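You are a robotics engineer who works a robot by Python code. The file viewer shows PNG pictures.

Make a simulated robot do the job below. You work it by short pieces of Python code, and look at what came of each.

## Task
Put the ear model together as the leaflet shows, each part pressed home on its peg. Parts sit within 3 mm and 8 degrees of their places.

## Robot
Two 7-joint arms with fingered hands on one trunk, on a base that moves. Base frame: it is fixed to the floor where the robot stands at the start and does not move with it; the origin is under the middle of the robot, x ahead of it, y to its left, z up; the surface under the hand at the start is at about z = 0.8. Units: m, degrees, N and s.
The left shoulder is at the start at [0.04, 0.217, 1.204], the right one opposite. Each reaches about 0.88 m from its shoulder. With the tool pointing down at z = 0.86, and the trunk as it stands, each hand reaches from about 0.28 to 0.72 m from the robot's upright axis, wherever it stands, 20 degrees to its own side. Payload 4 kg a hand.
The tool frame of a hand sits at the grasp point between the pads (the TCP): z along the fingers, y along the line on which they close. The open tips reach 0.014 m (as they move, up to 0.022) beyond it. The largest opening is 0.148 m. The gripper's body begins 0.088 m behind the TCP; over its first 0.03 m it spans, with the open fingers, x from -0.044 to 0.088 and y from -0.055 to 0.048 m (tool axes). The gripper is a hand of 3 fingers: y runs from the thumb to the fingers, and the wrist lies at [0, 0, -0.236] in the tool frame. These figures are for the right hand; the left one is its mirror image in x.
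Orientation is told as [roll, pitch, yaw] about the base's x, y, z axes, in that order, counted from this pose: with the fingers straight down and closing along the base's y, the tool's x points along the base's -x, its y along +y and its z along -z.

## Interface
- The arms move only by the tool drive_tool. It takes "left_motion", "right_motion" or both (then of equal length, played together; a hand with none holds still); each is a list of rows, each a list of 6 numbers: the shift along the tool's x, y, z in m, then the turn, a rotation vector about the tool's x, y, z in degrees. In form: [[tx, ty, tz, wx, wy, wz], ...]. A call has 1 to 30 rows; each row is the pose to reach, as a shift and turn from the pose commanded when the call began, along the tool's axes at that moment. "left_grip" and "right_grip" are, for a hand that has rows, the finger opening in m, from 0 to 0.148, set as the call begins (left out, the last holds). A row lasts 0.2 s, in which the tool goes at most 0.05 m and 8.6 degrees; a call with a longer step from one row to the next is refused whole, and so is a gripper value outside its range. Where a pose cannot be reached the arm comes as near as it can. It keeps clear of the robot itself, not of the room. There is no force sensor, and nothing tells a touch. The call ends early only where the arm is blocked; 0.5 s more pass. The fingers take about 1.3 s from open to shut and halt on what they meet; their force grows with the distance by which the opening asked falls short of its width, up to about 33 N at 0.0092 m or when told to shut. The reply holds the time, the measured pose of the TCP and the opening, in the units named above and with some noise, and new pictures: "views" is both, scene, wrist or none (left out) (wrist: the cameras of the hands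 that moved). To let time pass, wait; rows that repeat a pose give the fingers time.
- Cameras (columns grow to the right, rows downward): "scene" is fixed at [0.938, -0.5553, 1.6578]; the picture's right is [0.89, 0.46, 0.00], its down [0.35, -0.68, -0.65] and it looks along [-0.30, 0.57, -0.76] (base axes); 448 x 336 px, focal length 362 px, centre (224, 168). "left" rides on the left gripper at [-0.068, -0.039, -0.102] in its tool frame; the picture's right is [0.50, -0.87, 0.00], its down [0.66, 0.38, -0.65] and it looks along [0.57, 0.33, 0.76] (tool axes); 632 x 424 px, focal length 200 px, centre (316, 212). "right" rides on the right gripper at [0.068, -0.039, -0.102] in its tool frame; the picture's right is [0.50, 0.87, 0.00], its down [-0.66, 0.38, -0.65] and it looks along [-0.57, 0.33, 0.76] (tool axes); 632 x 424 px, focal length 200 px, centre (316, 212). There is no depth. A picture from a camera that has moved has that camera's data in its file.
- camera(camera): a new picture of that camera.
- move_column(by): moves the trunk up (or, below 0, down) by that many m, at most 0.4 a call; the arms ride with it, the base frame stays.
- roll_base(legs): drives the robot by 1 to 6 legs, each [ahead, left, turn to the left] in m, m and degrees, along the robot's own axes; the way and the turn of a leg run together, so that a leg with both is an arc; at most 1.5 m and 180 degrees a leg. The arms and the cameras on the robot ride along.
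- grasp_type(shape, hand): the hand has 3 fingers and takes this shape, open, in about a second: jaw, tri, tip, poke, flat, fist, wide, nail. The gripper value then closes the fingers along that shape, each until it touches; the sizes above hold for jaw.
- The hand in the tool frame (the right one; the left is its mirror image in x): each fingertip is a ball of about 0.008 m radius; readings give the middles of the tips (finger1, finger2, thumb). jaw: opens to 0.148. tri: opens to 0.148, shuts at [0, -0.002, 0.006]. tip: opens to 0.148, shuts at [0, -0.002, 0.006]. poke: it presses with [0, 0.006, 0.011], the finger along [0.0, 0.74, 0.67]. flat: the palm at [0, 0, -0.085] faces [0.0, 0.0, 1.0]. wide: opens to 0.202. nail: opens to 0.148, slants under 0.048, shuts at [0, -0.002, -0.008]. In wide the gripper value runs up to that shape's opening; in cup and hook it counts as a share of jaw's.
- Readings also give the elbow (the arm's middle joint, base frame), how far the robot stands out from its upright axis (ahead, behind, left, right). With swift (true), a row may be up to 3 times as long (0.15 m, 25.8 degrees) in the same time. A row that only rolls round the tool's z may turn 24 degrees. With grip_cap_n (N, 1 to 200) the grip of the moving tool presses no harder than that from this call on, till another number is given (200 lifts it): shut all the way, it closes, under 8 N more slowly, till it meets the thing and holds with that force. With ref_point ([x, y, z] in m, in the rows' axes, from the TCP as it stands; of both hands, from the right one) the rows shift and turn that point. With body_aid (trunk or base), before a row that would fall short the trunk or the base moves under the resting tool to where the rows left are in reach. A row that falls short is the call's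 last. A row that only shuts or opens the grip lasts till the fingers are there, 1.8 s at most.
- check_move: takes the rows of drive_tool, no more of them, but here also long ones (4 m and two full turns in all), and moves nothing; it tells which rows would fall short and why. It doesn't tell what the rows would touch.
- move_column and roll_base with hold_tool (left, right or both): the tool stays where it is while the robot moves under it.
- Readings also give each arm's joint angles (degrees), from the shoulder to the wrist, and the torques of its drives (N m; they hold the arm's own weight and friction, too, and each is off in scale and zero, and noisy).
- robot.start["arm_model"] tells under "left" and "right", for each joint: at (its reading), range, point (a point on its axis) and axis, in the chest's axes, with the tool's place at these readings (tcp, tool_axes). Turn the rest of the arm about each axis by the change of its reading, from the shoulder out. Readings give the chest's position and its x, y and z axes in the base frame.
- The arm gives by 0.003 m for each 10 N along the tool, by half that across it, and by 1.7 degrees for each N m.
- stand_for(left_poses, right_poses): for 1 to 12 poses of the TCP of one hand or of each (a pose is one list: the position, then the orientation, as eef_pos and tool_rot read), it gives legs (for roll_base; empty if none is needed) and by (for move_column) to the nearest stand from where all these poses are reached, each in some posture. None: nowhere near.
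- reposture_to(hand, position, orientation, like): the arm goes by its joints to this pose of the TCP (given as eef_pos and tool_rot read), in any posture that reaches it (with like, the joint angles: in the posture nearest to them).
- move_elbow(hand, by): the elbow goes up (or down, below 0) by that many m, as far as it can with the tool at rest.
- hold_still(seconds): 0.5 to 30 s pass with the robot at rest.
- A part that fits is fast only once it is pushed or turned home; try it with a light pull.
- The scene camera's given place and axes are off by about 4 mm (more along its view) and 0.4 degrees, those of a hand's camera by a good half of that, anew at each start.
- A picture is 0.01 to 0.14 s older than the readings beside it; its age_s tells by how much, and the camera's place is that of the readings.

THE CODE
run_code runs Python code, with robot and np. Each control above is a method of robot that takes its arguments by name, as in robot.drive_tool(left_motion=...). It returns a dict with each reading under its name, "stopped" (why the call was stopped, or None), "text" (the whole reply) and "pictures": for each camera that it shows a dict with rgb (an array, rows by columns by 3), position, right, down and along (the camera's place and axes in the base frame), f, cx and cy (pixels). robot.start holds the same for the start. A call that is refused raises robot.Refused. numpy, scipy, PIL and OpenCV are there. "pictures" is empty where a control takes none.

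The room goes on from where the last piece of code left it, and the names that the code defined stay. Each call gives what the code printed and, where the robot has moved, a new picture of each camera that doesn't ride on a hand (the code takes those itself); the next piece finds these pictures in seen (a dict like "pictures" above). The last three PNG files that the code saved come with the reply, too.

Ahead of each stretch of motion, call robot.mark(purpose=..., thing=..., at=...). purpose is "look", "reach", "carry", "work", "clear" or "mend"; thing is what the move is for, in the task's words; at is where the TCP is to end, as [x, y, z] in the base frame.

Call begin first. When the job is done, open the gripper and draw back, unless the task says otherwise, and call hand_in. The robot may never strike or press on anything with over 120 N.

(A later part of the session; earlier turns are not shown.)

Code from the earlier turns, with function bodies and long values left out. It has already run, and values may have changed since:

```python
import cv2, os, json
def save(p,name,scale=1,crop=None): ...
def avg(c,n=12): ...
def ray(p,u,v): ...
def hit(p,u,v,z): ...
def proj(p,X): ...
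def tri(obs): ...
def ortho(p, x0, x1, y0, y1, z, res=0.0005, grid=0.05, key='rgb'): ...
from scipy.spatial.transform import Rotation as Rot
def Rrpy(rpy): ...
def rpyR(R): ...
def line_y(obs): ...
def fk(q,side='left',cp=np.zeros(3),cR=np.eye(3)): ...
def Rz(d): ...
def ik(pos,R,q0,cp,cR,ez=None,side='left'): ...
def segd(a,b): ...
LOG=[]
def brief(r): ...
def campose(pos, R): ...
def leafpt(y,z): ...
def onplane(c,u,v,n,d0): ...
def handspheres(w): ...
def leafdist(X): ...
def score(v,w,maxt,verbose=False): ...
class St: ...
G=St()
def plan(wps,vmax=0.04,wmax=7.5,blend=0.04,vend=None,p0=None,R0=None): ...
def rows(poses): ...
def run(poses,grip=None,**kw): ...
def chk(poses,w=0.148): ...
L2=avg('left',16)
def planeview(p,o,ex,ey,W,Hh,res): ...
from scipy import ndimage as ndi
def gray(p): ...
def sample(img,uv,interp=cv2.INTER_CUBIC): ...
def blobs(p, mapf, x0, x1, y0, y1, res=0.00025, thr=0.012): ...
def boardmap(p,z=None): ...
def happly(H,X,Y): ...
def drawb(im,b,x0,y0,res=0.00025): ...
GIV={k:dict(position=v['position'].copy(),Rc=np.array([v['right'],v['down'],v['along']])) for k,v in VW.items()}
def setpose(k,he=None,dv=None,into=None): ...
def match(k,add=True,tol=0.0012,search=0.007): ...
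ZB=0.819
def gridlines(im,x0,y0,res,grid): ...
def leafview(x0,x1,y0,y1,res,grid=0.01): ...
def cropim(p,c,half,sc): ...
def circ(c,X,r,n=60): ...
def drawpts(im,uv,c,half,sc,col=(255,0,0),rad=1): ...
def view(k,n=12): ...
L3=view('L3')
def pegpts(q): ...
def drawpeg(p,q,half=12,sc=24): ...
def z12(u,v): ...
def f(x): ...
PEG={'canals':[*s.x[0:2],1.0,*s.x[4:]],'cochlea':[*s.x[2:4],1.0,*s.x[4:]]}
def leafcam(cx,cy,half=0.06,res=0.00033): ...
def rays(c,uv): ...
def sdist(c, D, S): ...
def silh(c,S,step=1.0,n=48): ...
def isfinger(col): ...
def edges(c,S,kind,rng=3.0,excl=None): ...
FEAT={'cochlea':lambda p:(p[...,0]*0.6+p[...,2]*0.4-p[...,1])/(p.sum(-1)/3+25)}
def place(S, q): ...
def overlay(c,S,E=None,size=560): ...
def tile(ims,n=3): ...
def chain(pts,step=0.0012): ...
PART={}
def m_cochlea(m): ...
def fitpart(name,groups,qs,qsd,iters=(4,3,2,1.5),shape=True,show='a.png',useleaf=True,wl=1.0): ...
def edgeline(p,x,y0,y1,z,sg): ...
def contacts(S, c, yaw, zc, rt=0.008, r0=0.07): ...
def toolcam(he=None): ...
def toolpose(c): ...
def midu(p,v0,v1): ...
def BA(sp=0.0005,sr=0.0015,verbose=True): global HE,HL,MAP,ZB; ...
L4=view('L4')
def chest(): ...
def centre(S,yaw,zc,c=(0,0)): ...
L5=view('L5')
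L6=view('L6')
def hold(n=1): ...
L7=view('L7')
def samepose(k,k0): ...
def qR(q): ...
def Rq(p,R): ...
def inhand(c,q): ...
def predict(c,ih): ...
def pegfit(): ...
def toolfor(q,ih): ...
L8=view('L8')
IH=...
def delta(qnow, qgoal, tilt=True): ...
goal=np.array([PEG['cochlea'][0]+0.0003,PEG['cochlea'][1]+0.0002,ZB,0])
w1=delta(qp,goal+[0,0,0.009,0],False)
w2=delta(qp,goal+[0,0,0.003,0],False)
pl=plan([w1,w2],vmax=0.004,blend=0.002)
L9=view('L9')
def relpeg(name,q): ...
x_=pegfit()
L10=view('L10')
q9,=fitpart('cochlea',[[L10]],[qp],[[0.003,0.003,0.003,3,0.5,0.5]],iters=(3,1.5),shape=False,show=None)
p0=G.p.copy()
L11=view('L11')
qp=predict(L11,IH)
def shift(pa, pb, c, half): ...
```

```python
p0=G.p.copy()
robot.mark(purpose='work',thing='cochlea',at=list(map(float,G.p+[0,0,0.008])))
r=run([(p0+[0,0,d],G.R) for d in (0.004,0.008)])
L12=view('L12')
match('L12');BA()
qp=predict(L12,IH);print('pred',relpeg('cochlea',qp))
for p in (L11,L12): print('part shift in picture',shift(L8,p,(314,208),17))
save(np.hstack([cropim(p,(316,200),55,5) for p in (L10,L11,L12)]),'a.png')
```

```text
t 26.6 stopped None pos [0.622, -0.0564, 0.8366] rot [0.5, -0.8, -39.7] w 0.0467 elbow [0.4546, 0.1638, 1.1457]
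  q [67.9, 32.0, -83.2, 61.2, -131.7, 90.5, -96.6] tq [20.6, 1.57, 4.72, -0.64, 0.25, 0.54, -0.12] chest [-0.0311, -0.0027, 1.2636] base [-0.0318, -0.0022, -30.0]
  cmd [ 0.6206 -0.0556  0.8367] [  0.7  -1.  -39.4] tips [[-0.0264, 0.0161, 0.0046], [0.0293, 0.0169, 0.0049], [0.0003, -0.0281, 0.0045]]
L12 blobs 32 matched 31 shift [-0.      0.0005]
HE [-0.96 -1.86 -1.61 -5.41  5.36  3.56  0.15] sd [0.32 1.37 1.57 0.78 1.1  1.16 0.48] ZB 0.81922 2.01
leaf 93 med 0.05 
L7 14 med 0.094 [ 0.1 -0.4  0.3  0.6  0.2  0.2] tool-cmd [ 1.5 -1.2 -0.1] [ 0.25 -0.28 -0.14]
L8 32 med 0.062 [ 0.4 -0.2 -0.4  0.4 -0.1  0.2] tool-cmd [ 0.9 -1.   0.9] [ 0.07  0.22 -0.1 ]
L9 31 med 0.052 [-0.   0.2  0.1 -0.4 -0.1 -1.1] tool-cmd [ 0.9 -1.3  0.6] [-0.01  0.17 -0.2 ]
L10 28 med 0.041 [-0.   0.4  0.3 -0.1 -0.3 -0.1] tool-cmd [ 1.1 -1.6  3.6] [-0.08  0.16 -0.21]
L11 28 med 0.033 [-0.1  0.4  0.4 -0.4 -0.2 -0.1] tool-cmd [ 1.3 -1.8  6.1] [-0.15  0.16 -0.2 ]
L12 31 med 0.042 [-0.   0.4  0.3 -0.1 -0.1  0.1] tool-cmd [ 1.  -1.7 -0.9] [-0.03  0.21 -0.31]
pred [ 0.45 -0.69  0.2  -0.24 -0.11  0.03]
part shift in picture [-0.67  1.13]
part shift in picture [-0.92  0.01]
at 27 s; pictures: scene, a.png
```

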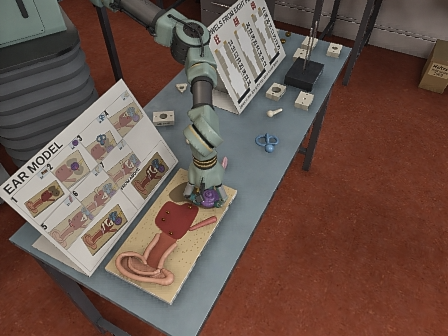

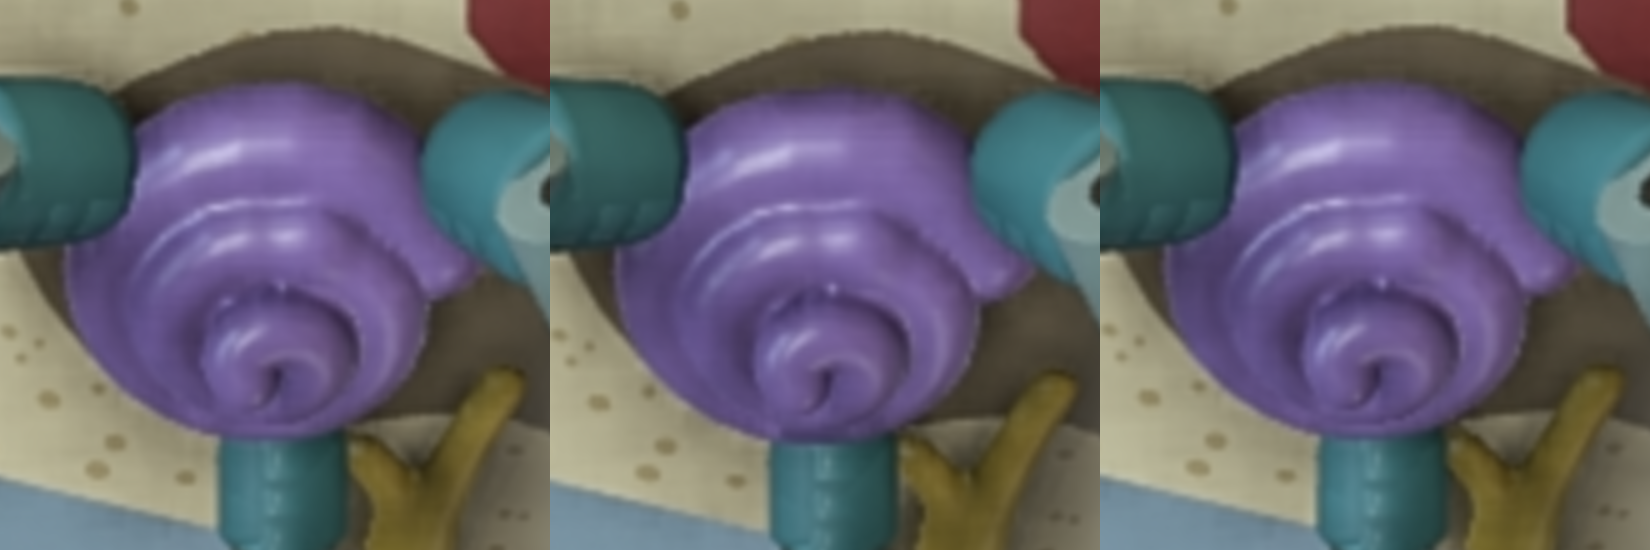

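```python
x_=pegfit();PEG['canals'][:2]=x_[:2];PEG['cochlea'][:2]=x_[2:4];ZT=ZB-0.02
def ring(c,R,a,n1,n2,n=44,t0=0,t1=360):
    t=np.radians(np.linspace(t0,t1,n,endpoint=(t1-t0<360)))
    return np.c_[np.array(c)+R*(np.cos(t)[:,None]*np.array(n1)+np.sin(t)[:,None]*np.array(n2)),np.full(n,a)]
def m_canals(m):
    bx,by,bz,br,nx,ny,nz,nr,lx,ly,lz,lR,rx,ry,rz,rR,vx,vy,vz,vR,va,a,vH=m
    va=np.radians(va)
    return np.vstack([chain([[bx,by,bz,br],[nx,ny,nz,nr]],[14]),ring([lx,ly,lz],lR,a,[1,0,0],[0,1,0],60),ring([rx,ry,rz],rR,a,[1,0,0],[0,1,0],56),
                      ring([vx,vy,vz],vR,a,[np.cos(va),np.sin(va),0],[0,0,vH/vR],56,-60,240)])/1000
FEAT['canals']=lambda p:(p[...,2]-p[...,0])/(p.sum(-1)/3+25)
PART['canals']=dict(fn=m_canals,m=np.array([0,-0.5,11,14.5,-18,5.5,8,8,-42.5,-6,5,20,-33.5,24,5,18,-39,9,15,18,-14,4.8,18.]),sd=np.array([2,2,4,2,4,3,4,3,2,2,2,2,2,2,2,2,3,3,8,4,5,1,5.]),kind='canals')
PART['canals']['m0']=PART['canals']['m'].copy()
PART['canals']['leaf']=leafcam(*PEG['canals'][:2],0.08)
S=m_canals(PART['canals']['m']);q=[0.692,0.216,ZT,-35]
save(tile([overlay(PART['canals']['leaf'],S)]+[overlay(c,place(S,q)) for c in (L3,L4,L5,L6,L2)]),'a.png')
```

```text
at 27 s; pictures: a.png
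```

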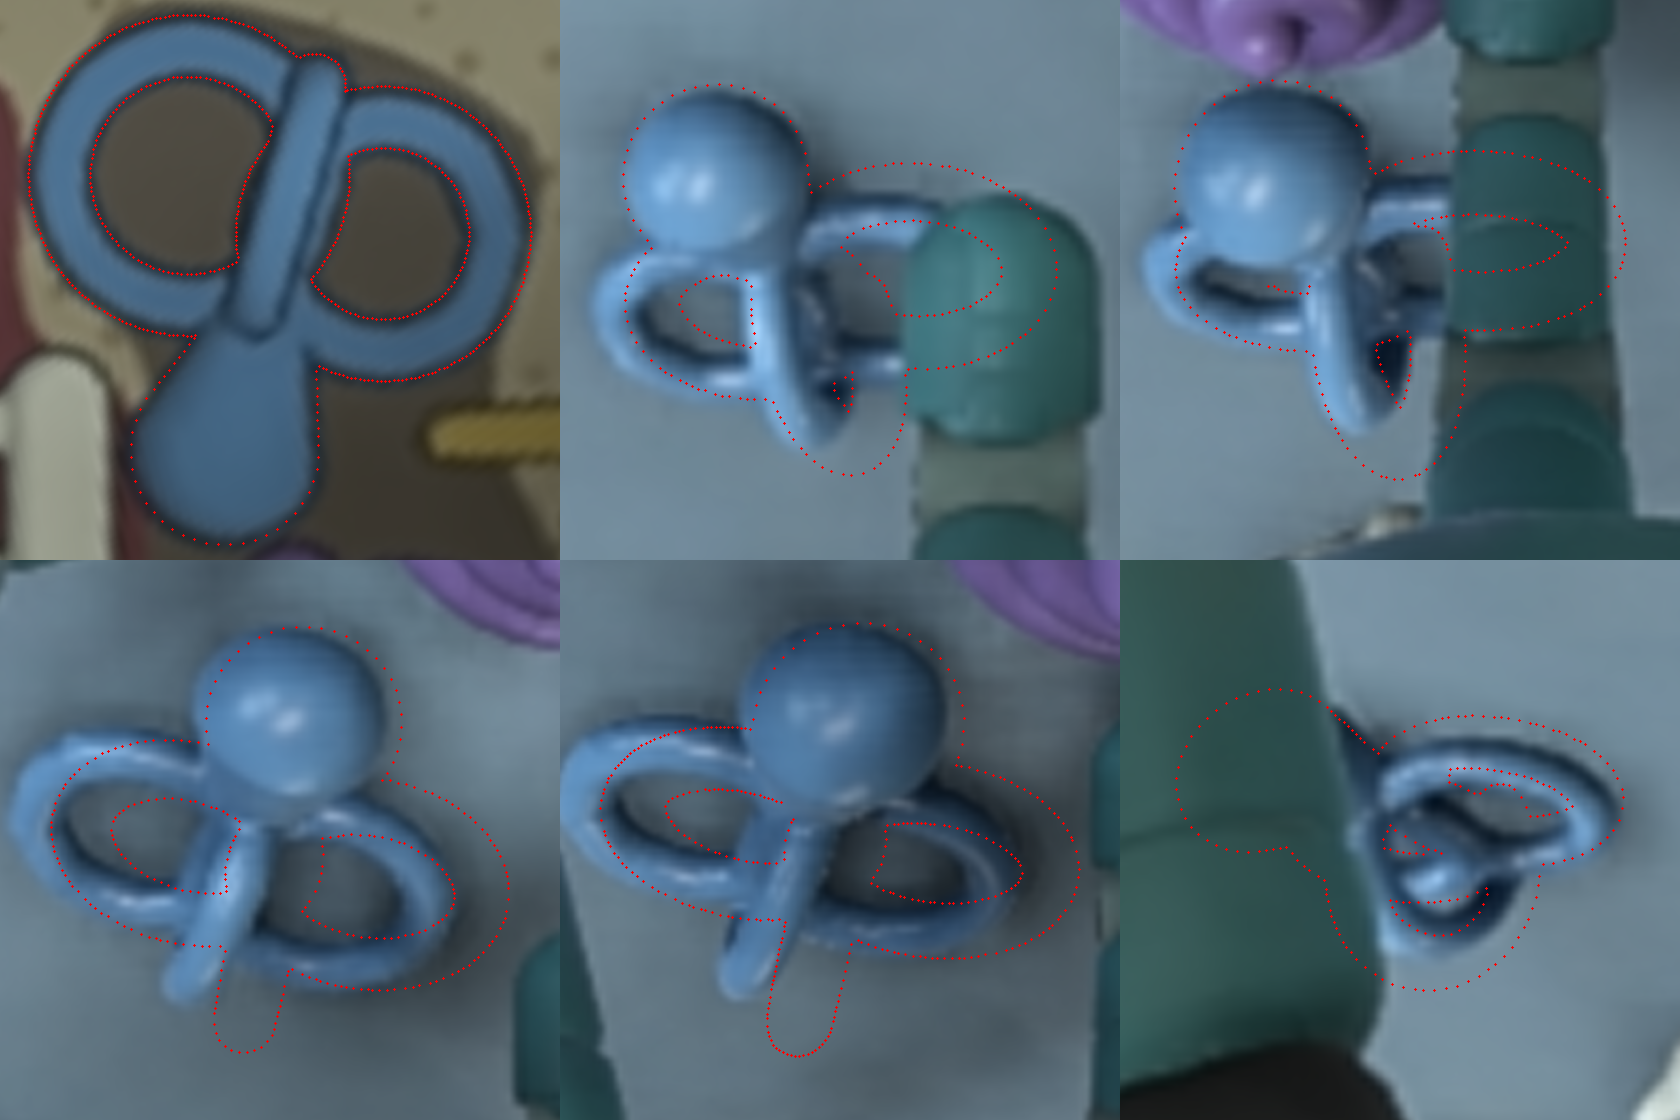

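```python
def m_canals(m):
    bx,by,bz,br,nx,ny,nz,nr,lx,ly,lz,lR,rx,ry,rz,rR,vx,vy,vz,vR,va,a,vH=m
    va=np.radians(va)
    return np.vstack([chain([[bx,by,bz,br],[nx,ny,nz,nr]],[14]),ring([lx,ly,lz],lR,a,[1,0,0],[0,1,0],60),ring([rx,ry,rz],rR,a,[1,0,0],[0,1,0],56),
                      ring([vx,vy,vz],vR,a,[np.cos(va),np.sin(va),0],[0,0,vH/vR],40,-10,190)])/1000
Pt=PART['canals'];Pt['fn']=m_canals;Pt['m'][18]=7;Pt['m'][21]=4.4;Pt['m0']=Pt['m'].copy()
def occmask(p):
    im=ndi.gaussian_filter(p['f32'],(0.7,0.7,0));m=isfinger(im)&(im[...,2]<im[...,1]*1.1)
    m=ndi.binary_opening(m,iterations=2);return ndi.binary_dilation(m,iterations=3)
def isfinger(col):
    r,g,b=col[...,0],col[...,1],col[...,2]
    return (g>r*1.28)&(np.abs(b/np.maximum(g,1)-0.99)<0.10)
for p in (L3,L4,L5,L6): p['occ']=occmask(p)
for p in (L3,L4): p['occ'][235:,303:334]=True
qk,=fitpart('canals',[[L3,L4,L5,L6]],[[0.6925,0.2165,ZT,-45]],[[0.01,0.01,0.0002,20]],iters=(3,2.5,2,1.5))
```

```text
m [-0.1, -0.3, 8.2, 14.4, -17.3, 4.4, 9.5, 7.3, -42.5, -6.0, 4.1, 19.7, -33.1, 23.9, 4.1, 17.7, -37.9, 8.8, 4.0, 19.4, -14.7, 4.5, 20.1] dl 0.96
res [(436, 0.17), (129, 0.35), (118, 0.39), (245, 0.28), (244, 0.23)]
pose [0.692  0.2199 0.7992] [-43.9] sd [0.13 0.14 0.2  0.19]
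z range [-0.0062  0.0286]
at 27 s; pictures: a.png
```

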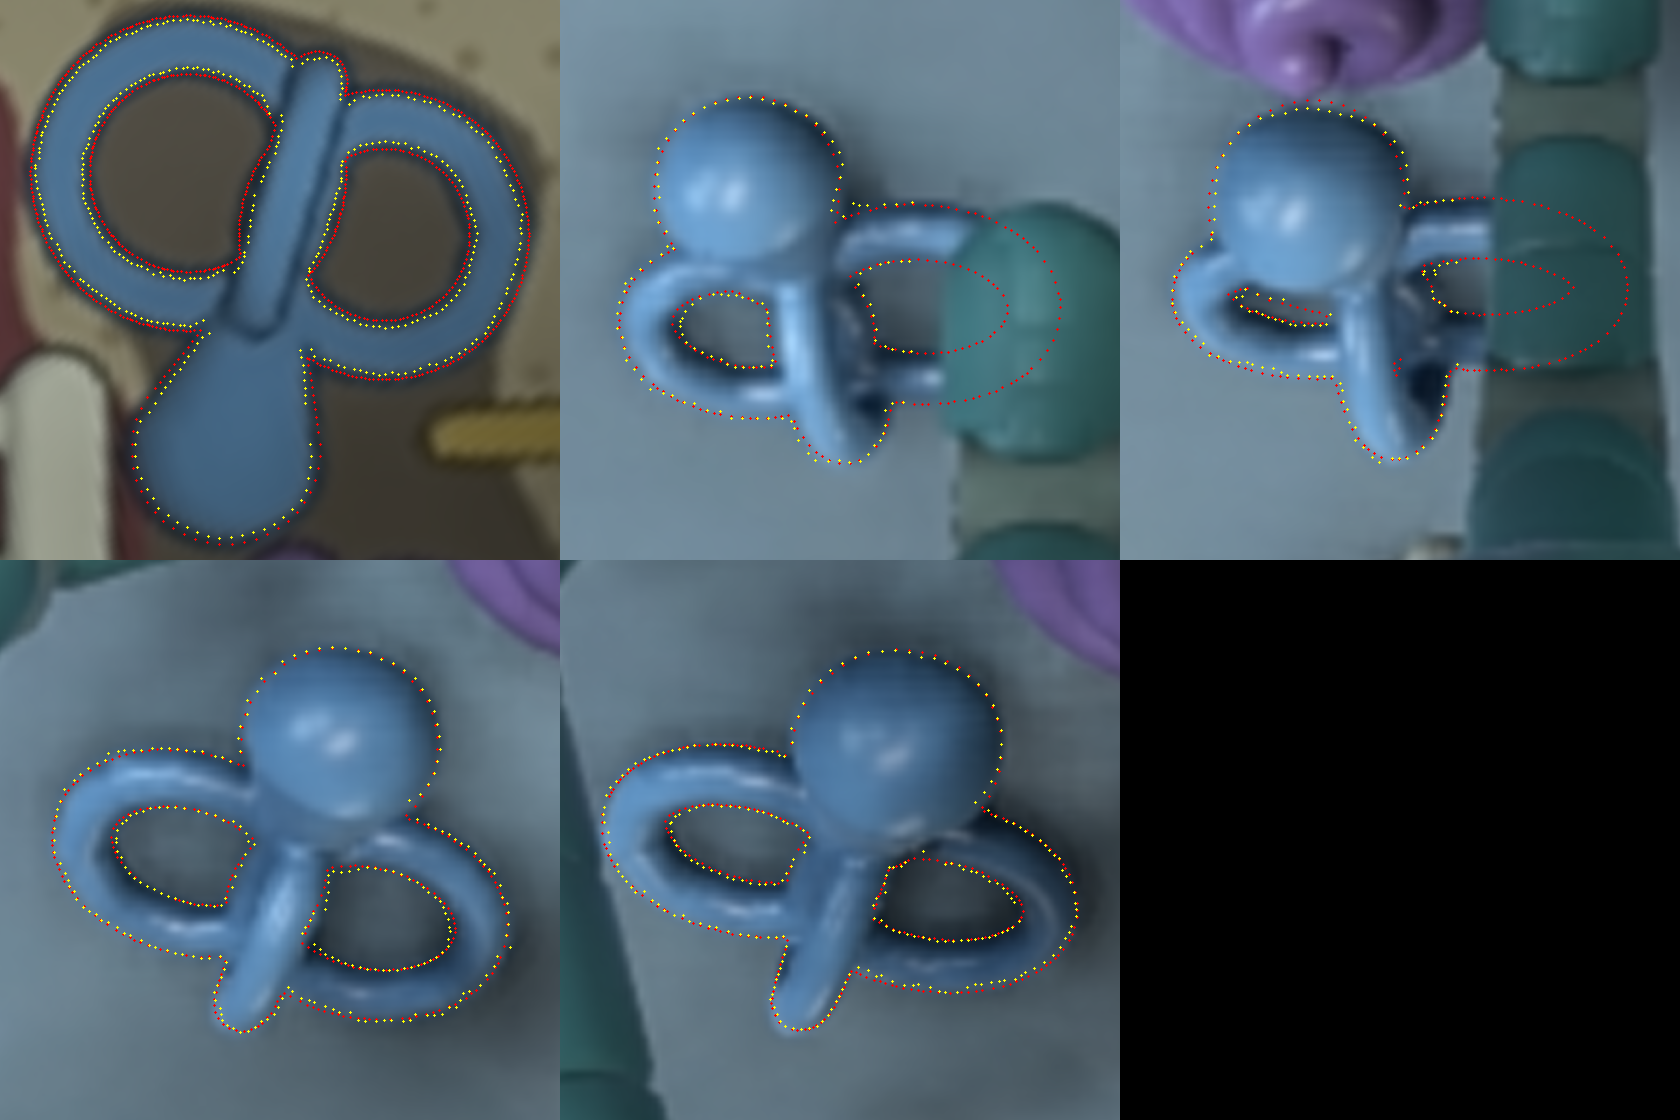

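```python
def jac(q,cp,cR):
    p,R,pts=fk(q,'left',cp,cR);J=np.zeros((6,7))
    for i in range(7):
        dq=np.array(q,float);dq[i]+=0.01;p2,R2,_=fk(dq,'left',cp,cR)
        J[:3,i]=(p2-p)/0.01;J[3:,i]=Rot.from_matrix(R2@R.T).as_rotvec()/0.01
    return p,R,pts,J
def simulate(q,poses,cp=None,cR=None):
    if cp is None: cp,cR=chest()
    q=np.array(q,float);cl=[]
    for P_,R_ in poses:
        for _ in range(3):
            p,R,pts,J=jac(q,cp,cR);e=np.r_[P_-p,Rot.from_matrix(R_@R.T).as_rotvec()];q=q+np.linalg.pinv(J)@e
        p,R,pts=fk(q,'left',cp,cR);cl.append(min(segd(pts[1],pts[3]),segd(pts[3],pts[5])))
    return q,pts,min(cl)
def track(q,seq,p0,R0):
    for nm,p,yaw in seq:
        pl=plan([(p,yaw)],p0=p0,R0=R0);q,pts,cl=simulate(q,pl);p0,R0=pl[-1]
        print('  %-10s'%nm,np.round(q),'elbow',np.round(pts[3],3),'min clear',round(cl,3))
    return q
print('check of the model on past moves');track(LOG[0]['left_joint angles'],[('L3',[0.68,0.102,0.885],-43),('L4',[0.688,0.102,0.816],-42),('L5',[0.703,0.157,0.861],-3),('L9',[0.62,-0.056,0.838],-39)],*GIV['L2']['cmd'])
seq=[('up',[0.62,-0.05,0.89],-30),('canals',[0.69,0.22,0.88],28),('canals',[0.69,0.22,0.82],28),('up',[0.68,0.2,0.88],28),('peg',[0.58,-0.076,0.85],72),('up',[0.5,0.1,0.9],30),('mid',[0.33,0.2,0.9],0),('stapes',[0.27,0.36,0.88],0),('stapes',[0.27,0.36,0.815],0),('mid',[0.33,0.2,0.9],0),('mid',[0.5,0.1,0.9],0),('peg',[0.59,-0.1,0.84],0),('drum',[0.6,0.1,0.82],0),('peg',[0.585,-0.195,0.84],0),('incus',[0.45,0.13,0.815],0),('peg',[0.55,-0.145,0.84],0),('mid',[0.64,0.2,0.88],0),('mall',[0.635,0.39,0.88],0),('mall',[0.635,0.39,0.815],0)]
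qn=np.array(G.r['left_joint angles'])
for ez in (None,1.21):
    q=qn if ez is None else ik(G.p,G.R,qn,*chest(),ez)[0];print(ez,np.round(q));track(q,seq,G.p,G.R)
```

```text
check of the model on past moves
  L3         [  72.   47.  -83.   57. -125.   93. -121.] elbow [0.454 0.253 1.183] min clear 0.103
  L4         [  65.   40.  -81.   42. -122.   85. -125.] elbow [0.45  0.215 1.144] min clear 0.124
  L5         [  68.   46.  -78.   44. -124.   91.  -93.] elbow [0.45  0.252 1.167] min clear 0.116
  L9         [  68.   31.  -84.   59. -130.   91.  -98.] elbow [0.454 0.156 1.148] min clear 0.115
None [  68.   32.  -83.   61. -132.   90.  -97.]
  up         [  72.   35.  -83.   66. -132.   98.  -89.] elbow [0.462 0.175 1.173] min clear 0.167
  canals     [  64.   56.  -72.   53. -128.   94.  -65.] elbow [0.432 0.31  1.174] min clear 0.092
  canals     [  59.   50.  -70.   43. -125.   87.  -67.] elbow [0.432 0.284 1.142] min clear 0.074
  up         [  64.   56.  -72.   58. -129.   95.  -60.] elbow [0.431 0.312 1.173] min clear 0.074
  peg        [  61.   31.  -69.   71. -148.  105.   15.] elbow [0.442 0.165 1.115] min clear 0.085
  up         [  58.   64.  -73.  111. -138.  101.  -15.] elbow [0.405 0.36  1.174] min clear 0.069
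  mid        [  44.   87.  -80.  146. -147.   87.  -21.] elbow [0.322 0.462 1.232] min clear 0.081
  stapes     [  33.  112. -101.  139. -150.   43.  -21.] elbow [0.226 0.503 1.352] min clear 0.109
  stapes     [  37.  101. -111.  131. -161.   41.   -9.] elbow [0.258 0.5   1.292] min clear 0.127
  mid        [  50.   87.  -86.  146. -147.   86.  -21.] elbow [0.323 0.461 1.234] min clear 0.101
  mid        [  64.   65.  -80.  111. -135.   97.  -43.] elbow [0.41  0.359 1.188] min clear 0.087
  peg        [  67.   27.  -82.   62. -135.   94.  -53.] elbow [0.45  0.133 1.139] min clear 0.09
  drum       [  59.   53.  -79.   78. -130.   86.  -60.] elbow [0.427 0.3   1.146] min clear 0.067
  peg        [  70.    9.  -82.   37. -134.   92.  -59.] elbow [0.42  0.02  1.144] min clear 0.07
  incus      [  49.   66.  -82.  114. -141.   84.  -33.] elbow [0.384 0.38  1.156] min clear 0.038
  peg        [  67.   23.  -83.   66. -137.   96.  -46.] elbow [0.444 0.107 1.133] min clear 0.04
  mid        [  65.   63.  -79.   73. -124.   90.  -77.] elbow [0.416 0.35  1.189] min clear 0.092
  mall       [  58.   75.  -78.   58. -111.   83. -102.] elbow [0.372 0.414 1.207] min clear 0.1
  mall       [  51.   69.  -77.   49. -105.   75. -104.] elbow [0.383 0.389 1.171] min clear 0.067
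1.21 [  83.   29. -118.   60.  -99.   69.  -88.]
  up         [  89.   32. -118.   66.  -99.   75.  -80.] elbow [0.473 0.156 1.245] min clear 0.193
  canals     [  85.   55. -117.   53.  -93.   75.  -59.] elbow [0.448 0.298 1.231] min clear 0.149
  canals     [  75.   50. -114.   43.  -88.   70.  -62.] elbow [0.449 0.272 1.188] min clear 0.121
  up         [  86.   55. -118.   58.  -95.   74.  -53.] elbow [0.448 0.299 1.236] min clear 0.125
  peg        [  83.   30. -115.   71. -106.   73.   32.] elbow [0.469 0.145 1.216] min clear 0.155
  up         [  98.   60. -128.  111. -117.   71.    2.] elbow [0.434 0.332 1.277] min clear 0.166
  mid        [ 105.   84. -144.  146. -146.   80.  -16.] elbow [0.337 0.452 1.256] min clear 0.11
  stapes     [  94.  128. -130.  139. -144.   81.  -65.] elbow [0.082 0.531 1.232] min clear 0.109
  stapes     [ 103.  125. -148.  131. -151.   74.  -61.] elbow [0.098 0.527 1.195] min clear 0.127
  mid        [ 160.  109. -184.  146. -156.  112.  -44.] elbow [0.269 0.473 1.143] min clear 0.102
  mid        [ 213.  125. -217.  111. -161.  127.  -66.] elbow [0.376 0.346 1.092] min clear 0.009
  peg        [ 233.  159. -227.   62. -171.  116.  -73.] elbow [0.416 0.118 1.073] min clear 0.006
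  drum       [ 218.  135. -218.   78. -162.  112.  -80.] elbow [0.391 0.285 1.065] min clear 0.039
  peg        [ 241.  175. -226.   37. -173.  107.  -72.] elbow [0.398 0.01  1.107] min clear 0.046
  incus      [ 194.  126. -211.  114. -164.  114.  -60.] elbow [0.32  0.377 1.053] min clear 0.051
  peg        [ 232.  163. -229.   66. -174.  119.  -67.] elbow [0.404 0.093 1.064] min clear 0.052
  mid        [ 221.  125. -215.   73. -155.  114.  -93.] elbow [0.396 0.335 1.114] min clear 0.016
  mall       [ 210.  112. -206.   58. -141.  103. -113.] elbow [0.358 0.408 1.149] min clear 0.026
  mall       [ 209.  119. -205.   49. -142.   95. -114.] elbow [0.363 0.382 1.115] min clear 0.017
at 27 s; pictures: none, as the robot has not moved
```

```python
robot.mark(purpose='clear',thing='cochlea',at=[0.63,-0.03,0.89])
pl=hold(1)+plan([(G.p+[0.001,0,0.04],G.R),([0.63,-0.03,0.89],-30)],vmax=0.03,blend=0.02)
r=run(pl,grip=0.062)
L13=view('L13');save(L13,'l.png',2)
r=robot.move_elbow(hand='left',by=0.07);G.r=r;brief(r)
match('L13');BA()
qq,=fitpart('cochlea',[[L13]],[[*PEG['cochlea'][:2],ZB,0]],[[0.003,0.003,0.003,5]],iters=(3,1.5),shape=False,show='a.png');print(relpeg('cochlea',qq))
```

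```text
t 29.1 stopped None pos [0.629, -0.0311, 0.8904] rot [0.1, -0.1, -30.5] w 0.062 elbow [0.4628, 0.1903, 1.1745]
  q [72.7, 37.4, -83.3, 67.0, -130.8, 97.1, -90.3] tq [20.33, 0.76, 5.62, -2.06, 0.1, -0.21, -0.08] chest [-0.0311, -0.0026, 1.2637] base [-0.0318, -0.0023, -30.0]
  cmd [ 0.63 -0.03  0.89] [  0.   0. -30.] tips [[-0.0335, 0.0183, 0.0057], [0.0328, 0.0184, 0.0057], [-0.0001, -0.0386, 0.0054]]
t 30.8 stopped stopped (right hand): the arm was blocked; the commanded pose is now the measured one pos [0.6297, -0.0312, 0.8929] rot [0.1, 0.0, -30.3] w 0.062 elbow [0.4745, 0.1779, 1.2444]
  q [88.0, 35.4, -115.1, 67.2, -102.6, 76.7, -81.8] tq [21.19, -0.51, 5.67, -3.33, 0.01, -0.2, -0.07] chest [-0.0319, -0.0024, 1.2655] base [-0.0317, -0.0022, -30.0]
L13 blobs 63 matched 51 shift [ 0.0005 -0.0015]
HE [-0.93 -1.81 -1.58 -5.72  5.38  3.4   0.11] sd [0.32 1.37 1.56 0.74 1.07 1.14 0.48] ZB 0.81928 2.0
leaf 93 med 0.053 
L8 32 med 0.06 [ 0.4 -0.1 -0.3  0.5 -0.2 -0. ] tool-cmd [ 0.9 -0.9  0.9] [ 0.07  0.23 -0.09]
L9 31 med 0.051 [-0.   0.3  0.1 -0.5 -0.3 -1.2] tool-cmd [ 0.8 -1.2  0.6] [-0.    0.18 -0.19]
L10 28 med 0.047 [-0.   0.5  0.3 -0.1 -0.5 -0.3] tool-cmd [ 1.1 -1.5  3.6] [-0.08  0.17 -0.21]
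L11 28 med 0.035 [-0.1  0.5  0.4 -0.5 -0.4 -0.3] tool-cmd [ 1.3 -1.7  6.2] [-0.15  0.17 -0.19]
L12 31 med 0.04 [-0.   0.6  0.3 -0.2 -0.3 -0.1] tool-cmd [ 1.  -1.5 -0.9] [-0.03  0.22 -0.3 ]
L13 57 med 0.056 [ 0.2 -1.1 -0.1  1.   1.2  0.3] tool-cmd [-0.3 -1.7 -0. ] [-0.03 -0.26 -0.5 ]
res [(172, 0.13)]
pose [ 0.625  -0.0511  0.8229] [-0.2] sd [0.07 0.07 0.2  0.4 ]
z range [-0.0026  0.0286]
[ 1.84 -0.69  3.58 -0.21]
at 31 s; pictures: scene, l.png, a.png
```

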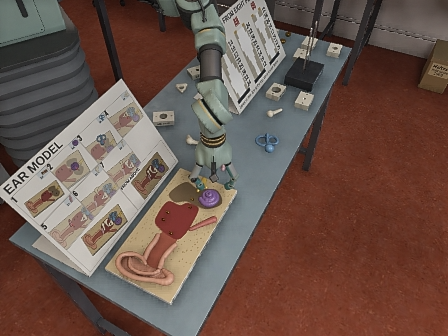

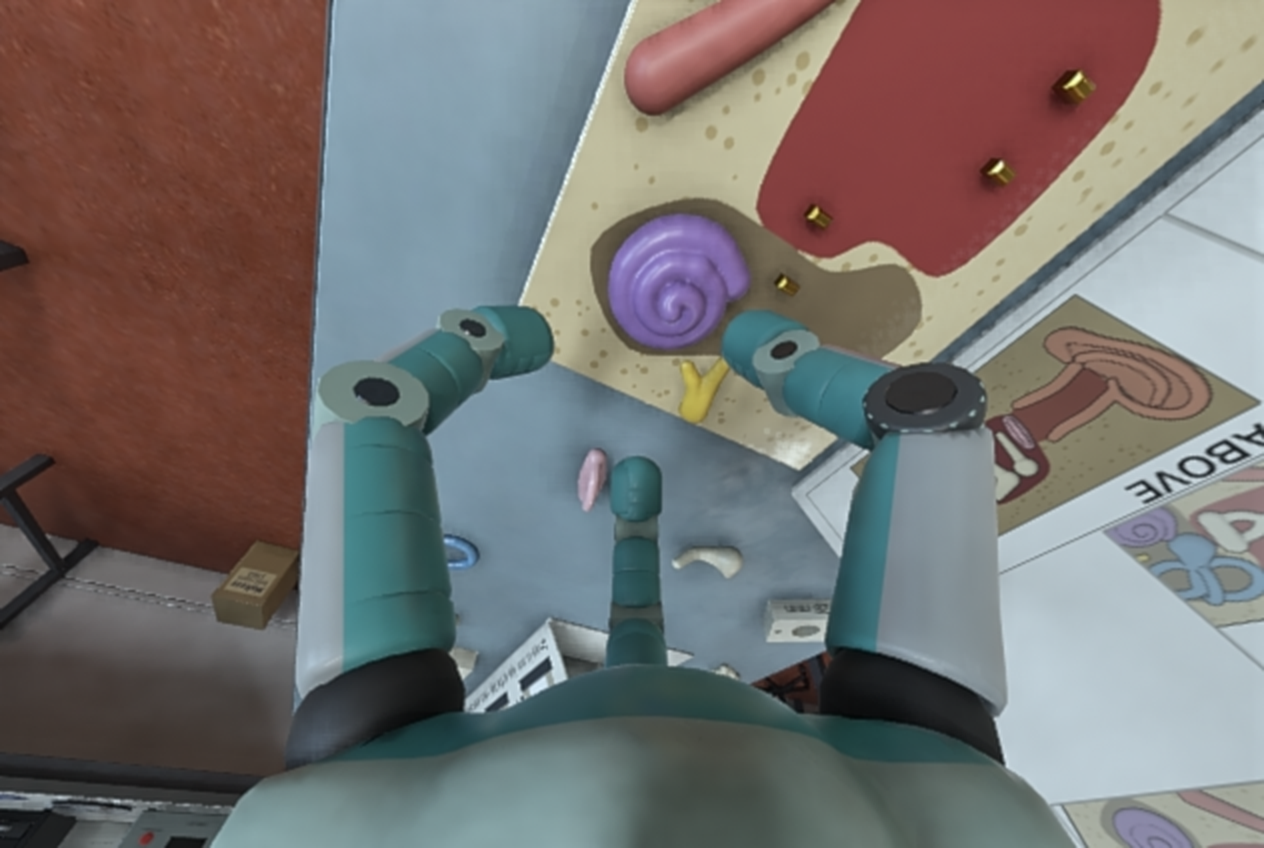

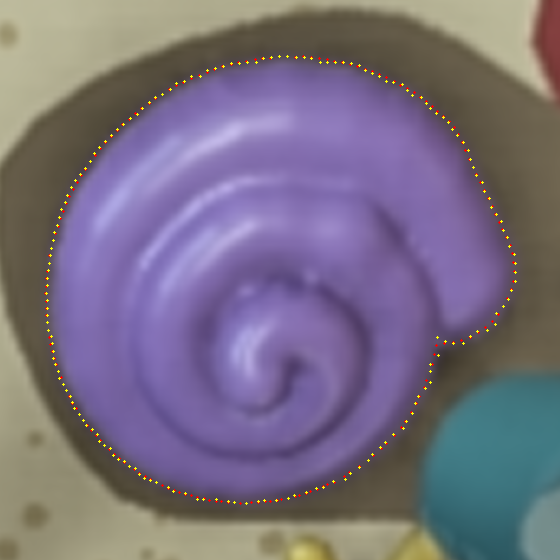

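```python
print(r['text'])
for x in LOG[-4:]: print(x['right_eef_pos'],x['right_joint angles'],x['right_joint torques'])
R1=avg('right',4);save(R1,'r.png',2)
```

```text
t: 30.8
left_eef_pos: [0.6297, -0.0312, 0.8929]
left_tool_rot: [0.1, 0.0, -30.3]
left_gripper_width: 0.062
left_shape: jaw
left_fingertips: [[-0.0335, 0.0183, 0.0057], [0.0328, 0.0184, 0.0057], [-0.0001, -0.0386, 0.0054]]
left_joint angles: [88.0, 35.4, -115.1, 67.2, -102.6, 76.7, -81.8]
left_joint torques: [21.19, -0.51, 5.67, -3.33, 0.01, -0.2, -0.07]
left_elbow: [0.4745, 0.1779, 1.2444]
right_eef_pos: [0.2059, -0.297, 1.1964]
right_tool_rot: [0.1, 0.1, -29.9]
right_gripper_width: 0.1481
right_shape: jaw
right_fingertips: [[0.0709, 0.0409, 0.0056], [-0.0715, 0.0408, 0.0058], [0.0001, -0.0826, 0.0058]]
right_joint angles: [103.9, 35.1, -71.6, 123.9, -113.6, 132.1, 135.6]
right_joint torques: [14.45, -0.86, 5.34, -1.7, 0.07, 0.04, 0.18]
right_elbow: [0.0595, -0.5216, 1.3518]
trunk travel left (down, up): [-0.435, 0.071]
robot x, y, heading: [-0.0317, -0.0022, -30.0]
stands out: [0.685, 0.276, 0.482, 0.476]
chest position: [-0.0319, -0.0024, 1.2655]
chest axes: [[0.8668, -0.4986, -0.0026], [0.4986, 0.8668, 0.0011], [0.0017, -0.0022, 1.0]]
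stopped (right hand): the arm was blocked; the commanded pose is now the measured one
[0.2071, -0.2965, 1.1961] [104.3, 35.1, -71.6, 123.6, -113.4, 132.3, 135.3] [13.81, -0.96, 5.24, -1.66, 0.06, 0.03, 0.18]
[0.2068, -0.298, 1.1975] [104.2, 35.1, -71.6, 123.6, -113.5, 132.3, 135.3] [13.81, -0.88, 5.22, -1.65, 0.05, 0.0, 0.17]
[0.2069, -0.298, 1.1973] [104.2, 35.1, -71.6, 123.6, -113.4, 132.3, 135.3] [14.51, -1.04, 5.34, -1.71, 0.1, 0.06, 0.19]
[0.2069, -0.2979, 1.1975] [104.3, 35.1, -71.6, 123.5, -113.4, 132.3, 135.3] [13.96, -1.03, 5.22, -1.61, 0.06, 0.02, 0.18]
at 31 s; pictures: r.png
```

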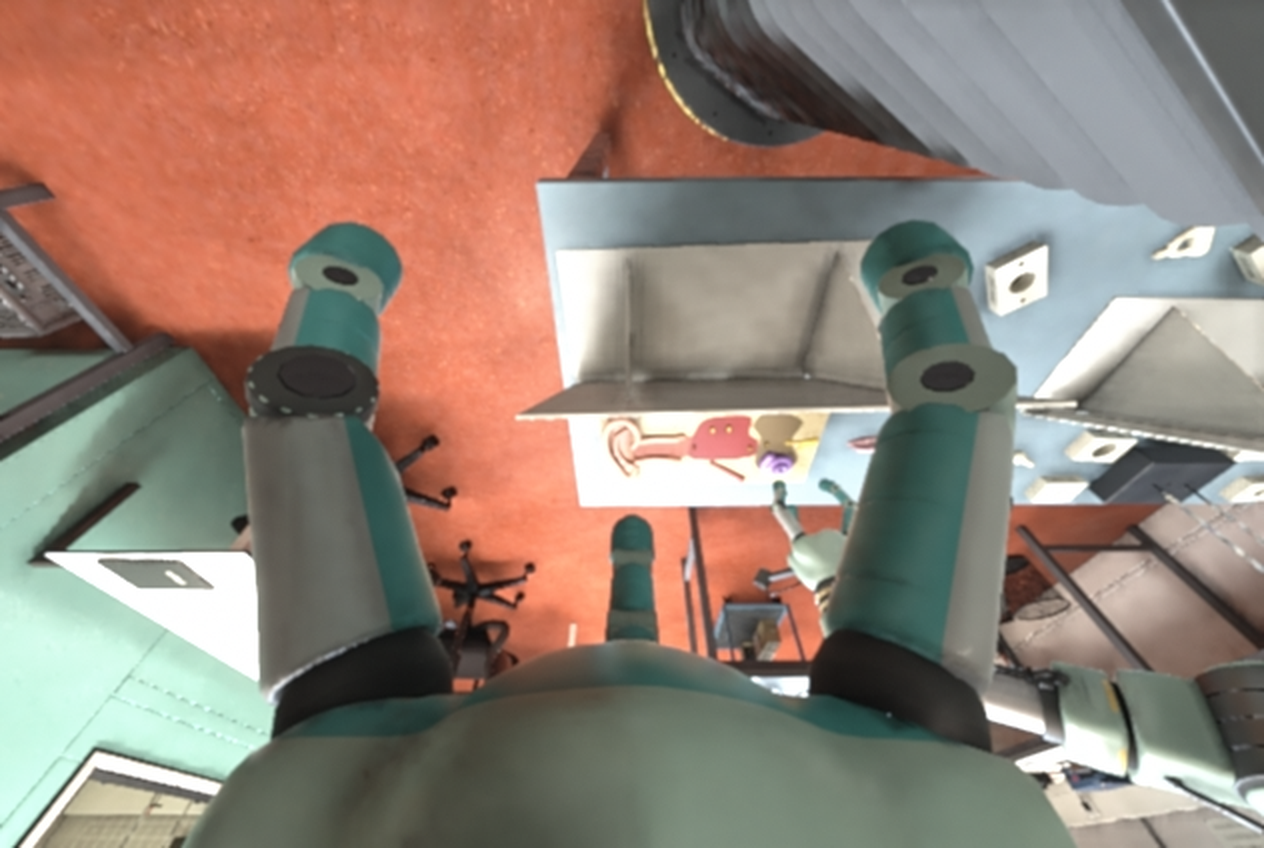

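```python
G.p=np.array(r['left_eef_pos']);G.R=Rrpy(r['left_tool_rot'])
S=m_canals(PART['canals']['m'])
for yaw in (68,72,76): print(yaw,centre(S[:15],yaw,0.0155))
GY=73;cg=np.array([-0.0005,-0.0002])
g=np.array(qk[:3])+Rz(qk[3])@[*cg,0.0215];print(g,GY+qk[3])
pl=plan([(g+[-0.01,-0.04,0.07],GY+qk[3]-8),(g+[0,0,0.035],GY+qk[3])],vmax=0.04,blend=0.05);chk(pl,0.06)
robot.mark(purpose='reach',thing='semicircular canals',at=list(map(float,g)))
r=run(pl,grip=0.042)
L14=view('L14');save(L14,'l.png',2)
match('L14');BA()
```

```text
68 (array([-0.00040047, -0.00051071]), [(np.float64(21.4), 'side', -1, 'up', 19), (np.float64(21.4), 'side', 1, 'up', 19), (np.float64(21.4), 'side', 12, 'up', 20)])
72 (array([-0.00024258, -0.00035826]), [(np.float64(21.3), 'side', 0, 'up', 19), (np.float64(21.3), 'side', -3, 'up', 19), (np.float64(21.3), 'side', 9, 'up', 20)])
76 (array([-0.0002084, -0.0002158]), [(np.float64(21.3), 'side', 0, 'up', 19), (np.float64(21.3), 'side', -9, 'up', 20), (np.float64(21.3), 'side', 6, 'up', 19)])
[0.69147026 0.22009927 0.82070063] 29.102016064047838
10 every row is in reach
left fingertips at the last pose, as now bent (base frame): [[0.712, 0.255, 0.851], [0.653, 0.222, 0.851], [0.711, 0.187, 0.851]]
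min leaflet clearance 0.1595283571225545
t 33.4 stopped None pos [0.6929, 0.2212, 0.8556] rot [0.1, 0.2, 28.8] w 0.0406 elbow [0.4468, 0.2979, 1.2085]
  q [79.0, 54.2, -110.8, 49.9, -95.7, 74.7, -58.9] tq [16.24, 1.2, 4.92, -4.52, 0.0, -0.24, -0.1] chest [-0.0319, -0.0023, 1.2656] base [-0.0318, -0.0023, -30.0]
  cmd [0.6915 0.2201 0.8557] [ 0.   0.  29.1] tips [[-0.0246, 0.0135, 0.0064], [0.0254, 0.0139, 0.0058], [-0.0003, -0.0294, 0.006]]
L14 blobs 78 matched 45 shift [-0.001 -0.002]
HE [-0.88 -1.75 -1.6  -5.54  5.31  3.68  0.15] sd [0.31 1.35 1.54 0.65 1.03 1.09 0.48] ZB 0.81927 2.0
leaf 93 med 0.058 
L9 31 med 0.05 [-0.   0.3  0.  -0.4 -0.3 -1.2] tool-cmd [ 0.8 -1.2  0.5] [-0.01  0.18 -0.19]
L10 28 med 0.043 [-0.   0.5  0.3 -0.  -0.5 -0.3] tool-cmd [ 1.1 -1.5  3.6] [-0.08  0.17 -0.2 ]
L11 28 med 0.032 [-0.1  0.5  0.3 -0.4 -0.4 -0.3] tool-cmd [ 1.3 -1.7  6.1] [-0.15  0.17 -0.19]
L12 31 med 0.048 [-0.   0.6  0.3 -0.1 -0.3 -0.1] tool-cmd [ 1.  -1.5 -1. ] [-0.04  0.22 -0.3 ]
L13 57 med 0.058 [ 0.2 -1.1 -0.2  1.1  1.3  0.2] tool-cmd [-0.3 -1.7 -0.1] [-0.04 -0.27 -0.5 ]
L14 57 med 0.106 [ 0.4 -0.3  0.6 -0.  -0.7  0.7] tool-cmd [0.5 0.5 0.8] [-0.02  0.17 -0.33]
at 33 s; pictures: scene, l.png
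```

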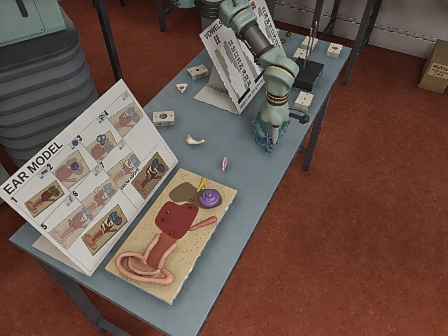

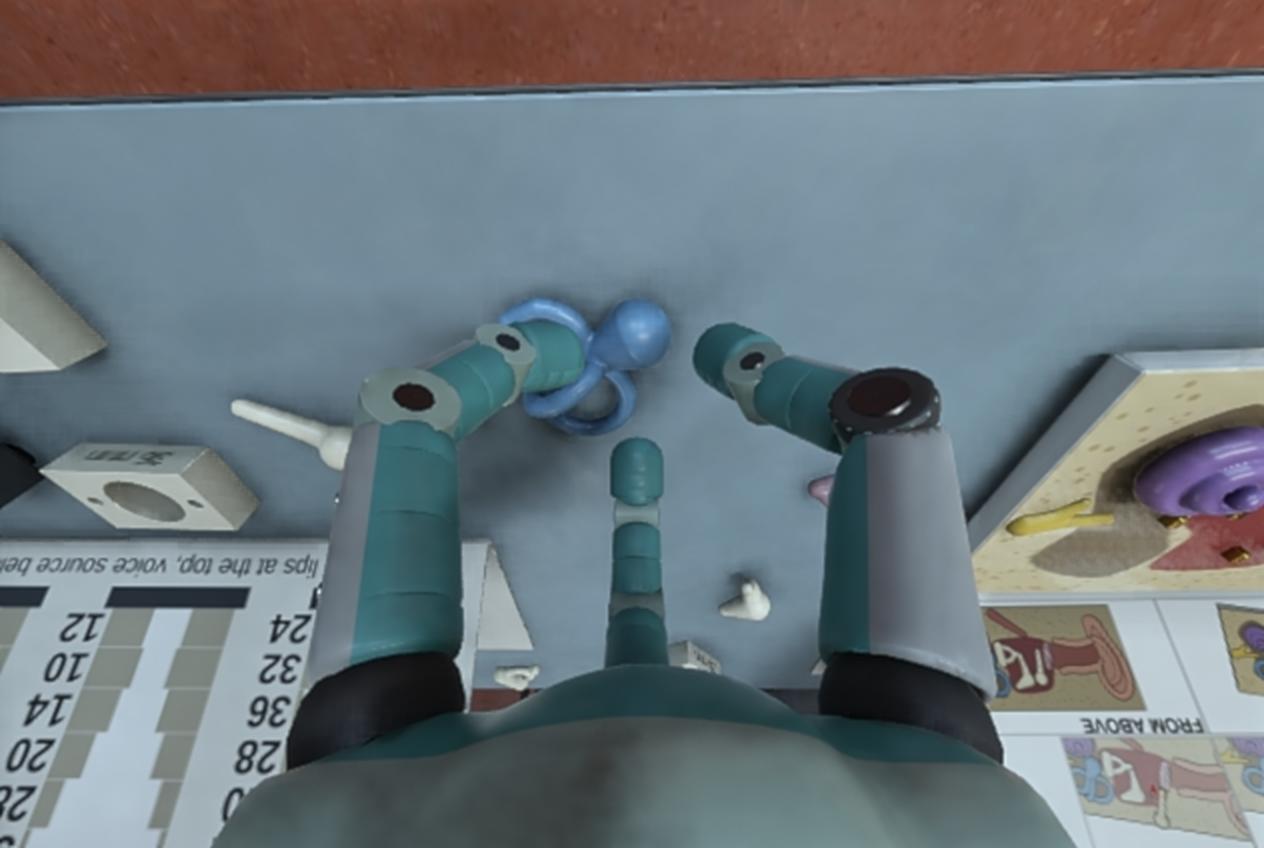

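```python
x_=pegfit();PEG['canals'][:2]=x_[:2];PEG['cochlea'][:2]=x_[2:4];ZT=ZB-0.02
qq,=fitpart('cochlea',[[L13,L14]],[[*PEG['cochlea'][:2],ZB,0]],[[0.003,0.003,0.003,5]],iters=(3,1.5),shape=False,show='b.png');print('cochlea',relpeg('cochlea',qq))
L14['occ']=occmask(L14)
print(fitpart('canals',[[L14]],[qk],[[0.01,0.01,0.0002,20]],iters=(3,1.5),shape=False,show=None))
qk,=fitpart('canals',[[L3,L5,L6,L14]],[[*qk[:2],ZT,qk[3]]],[[0.01,0.01,0.0002,20]],iters=(2,1.5))
```

```text
res [(158, 0.16), (74, 0.19)]
pose [ 0.6241 -0.0499  0.8197] [12.1] sd [0.05 0.05 0.07 0.7 ]
z range [-0.0026  0.0286]
cochlea [ 1.13  0.41  0.46 12.08]
res [(200, 0.33)]
pose [0.6924 0.2202 0.7992] [-43.6] sd [0.13 0.09 0.16 0.16]
z range [-0.0062  0.0286]
[array([  0.69243174,   0.22020994,   0.79919115, -43.64972321])]
m [-0.1, -0.1, 7.4, 14.3, -18.8, 4.5, 9.6, 7.0, -42.5, -6.0, 4.0, 19.7, -33.1, 23.9, 4.0, 17.7, -37.6, 8.7, 3.0, 19.9, -14.2, 4.5, 21.2] dl 0.96
res [(435, 0.18), (128, 0.36), (250, 0.29), (247, 0.25), (205, 0.32)]
pose [0.6918 0.2202 0.7992] [-43.8] sd [0.11 0.11 0.2  0.17]
z range [-0.0069  0.0287]
at 33 s; pictures: b.png, a.png
```

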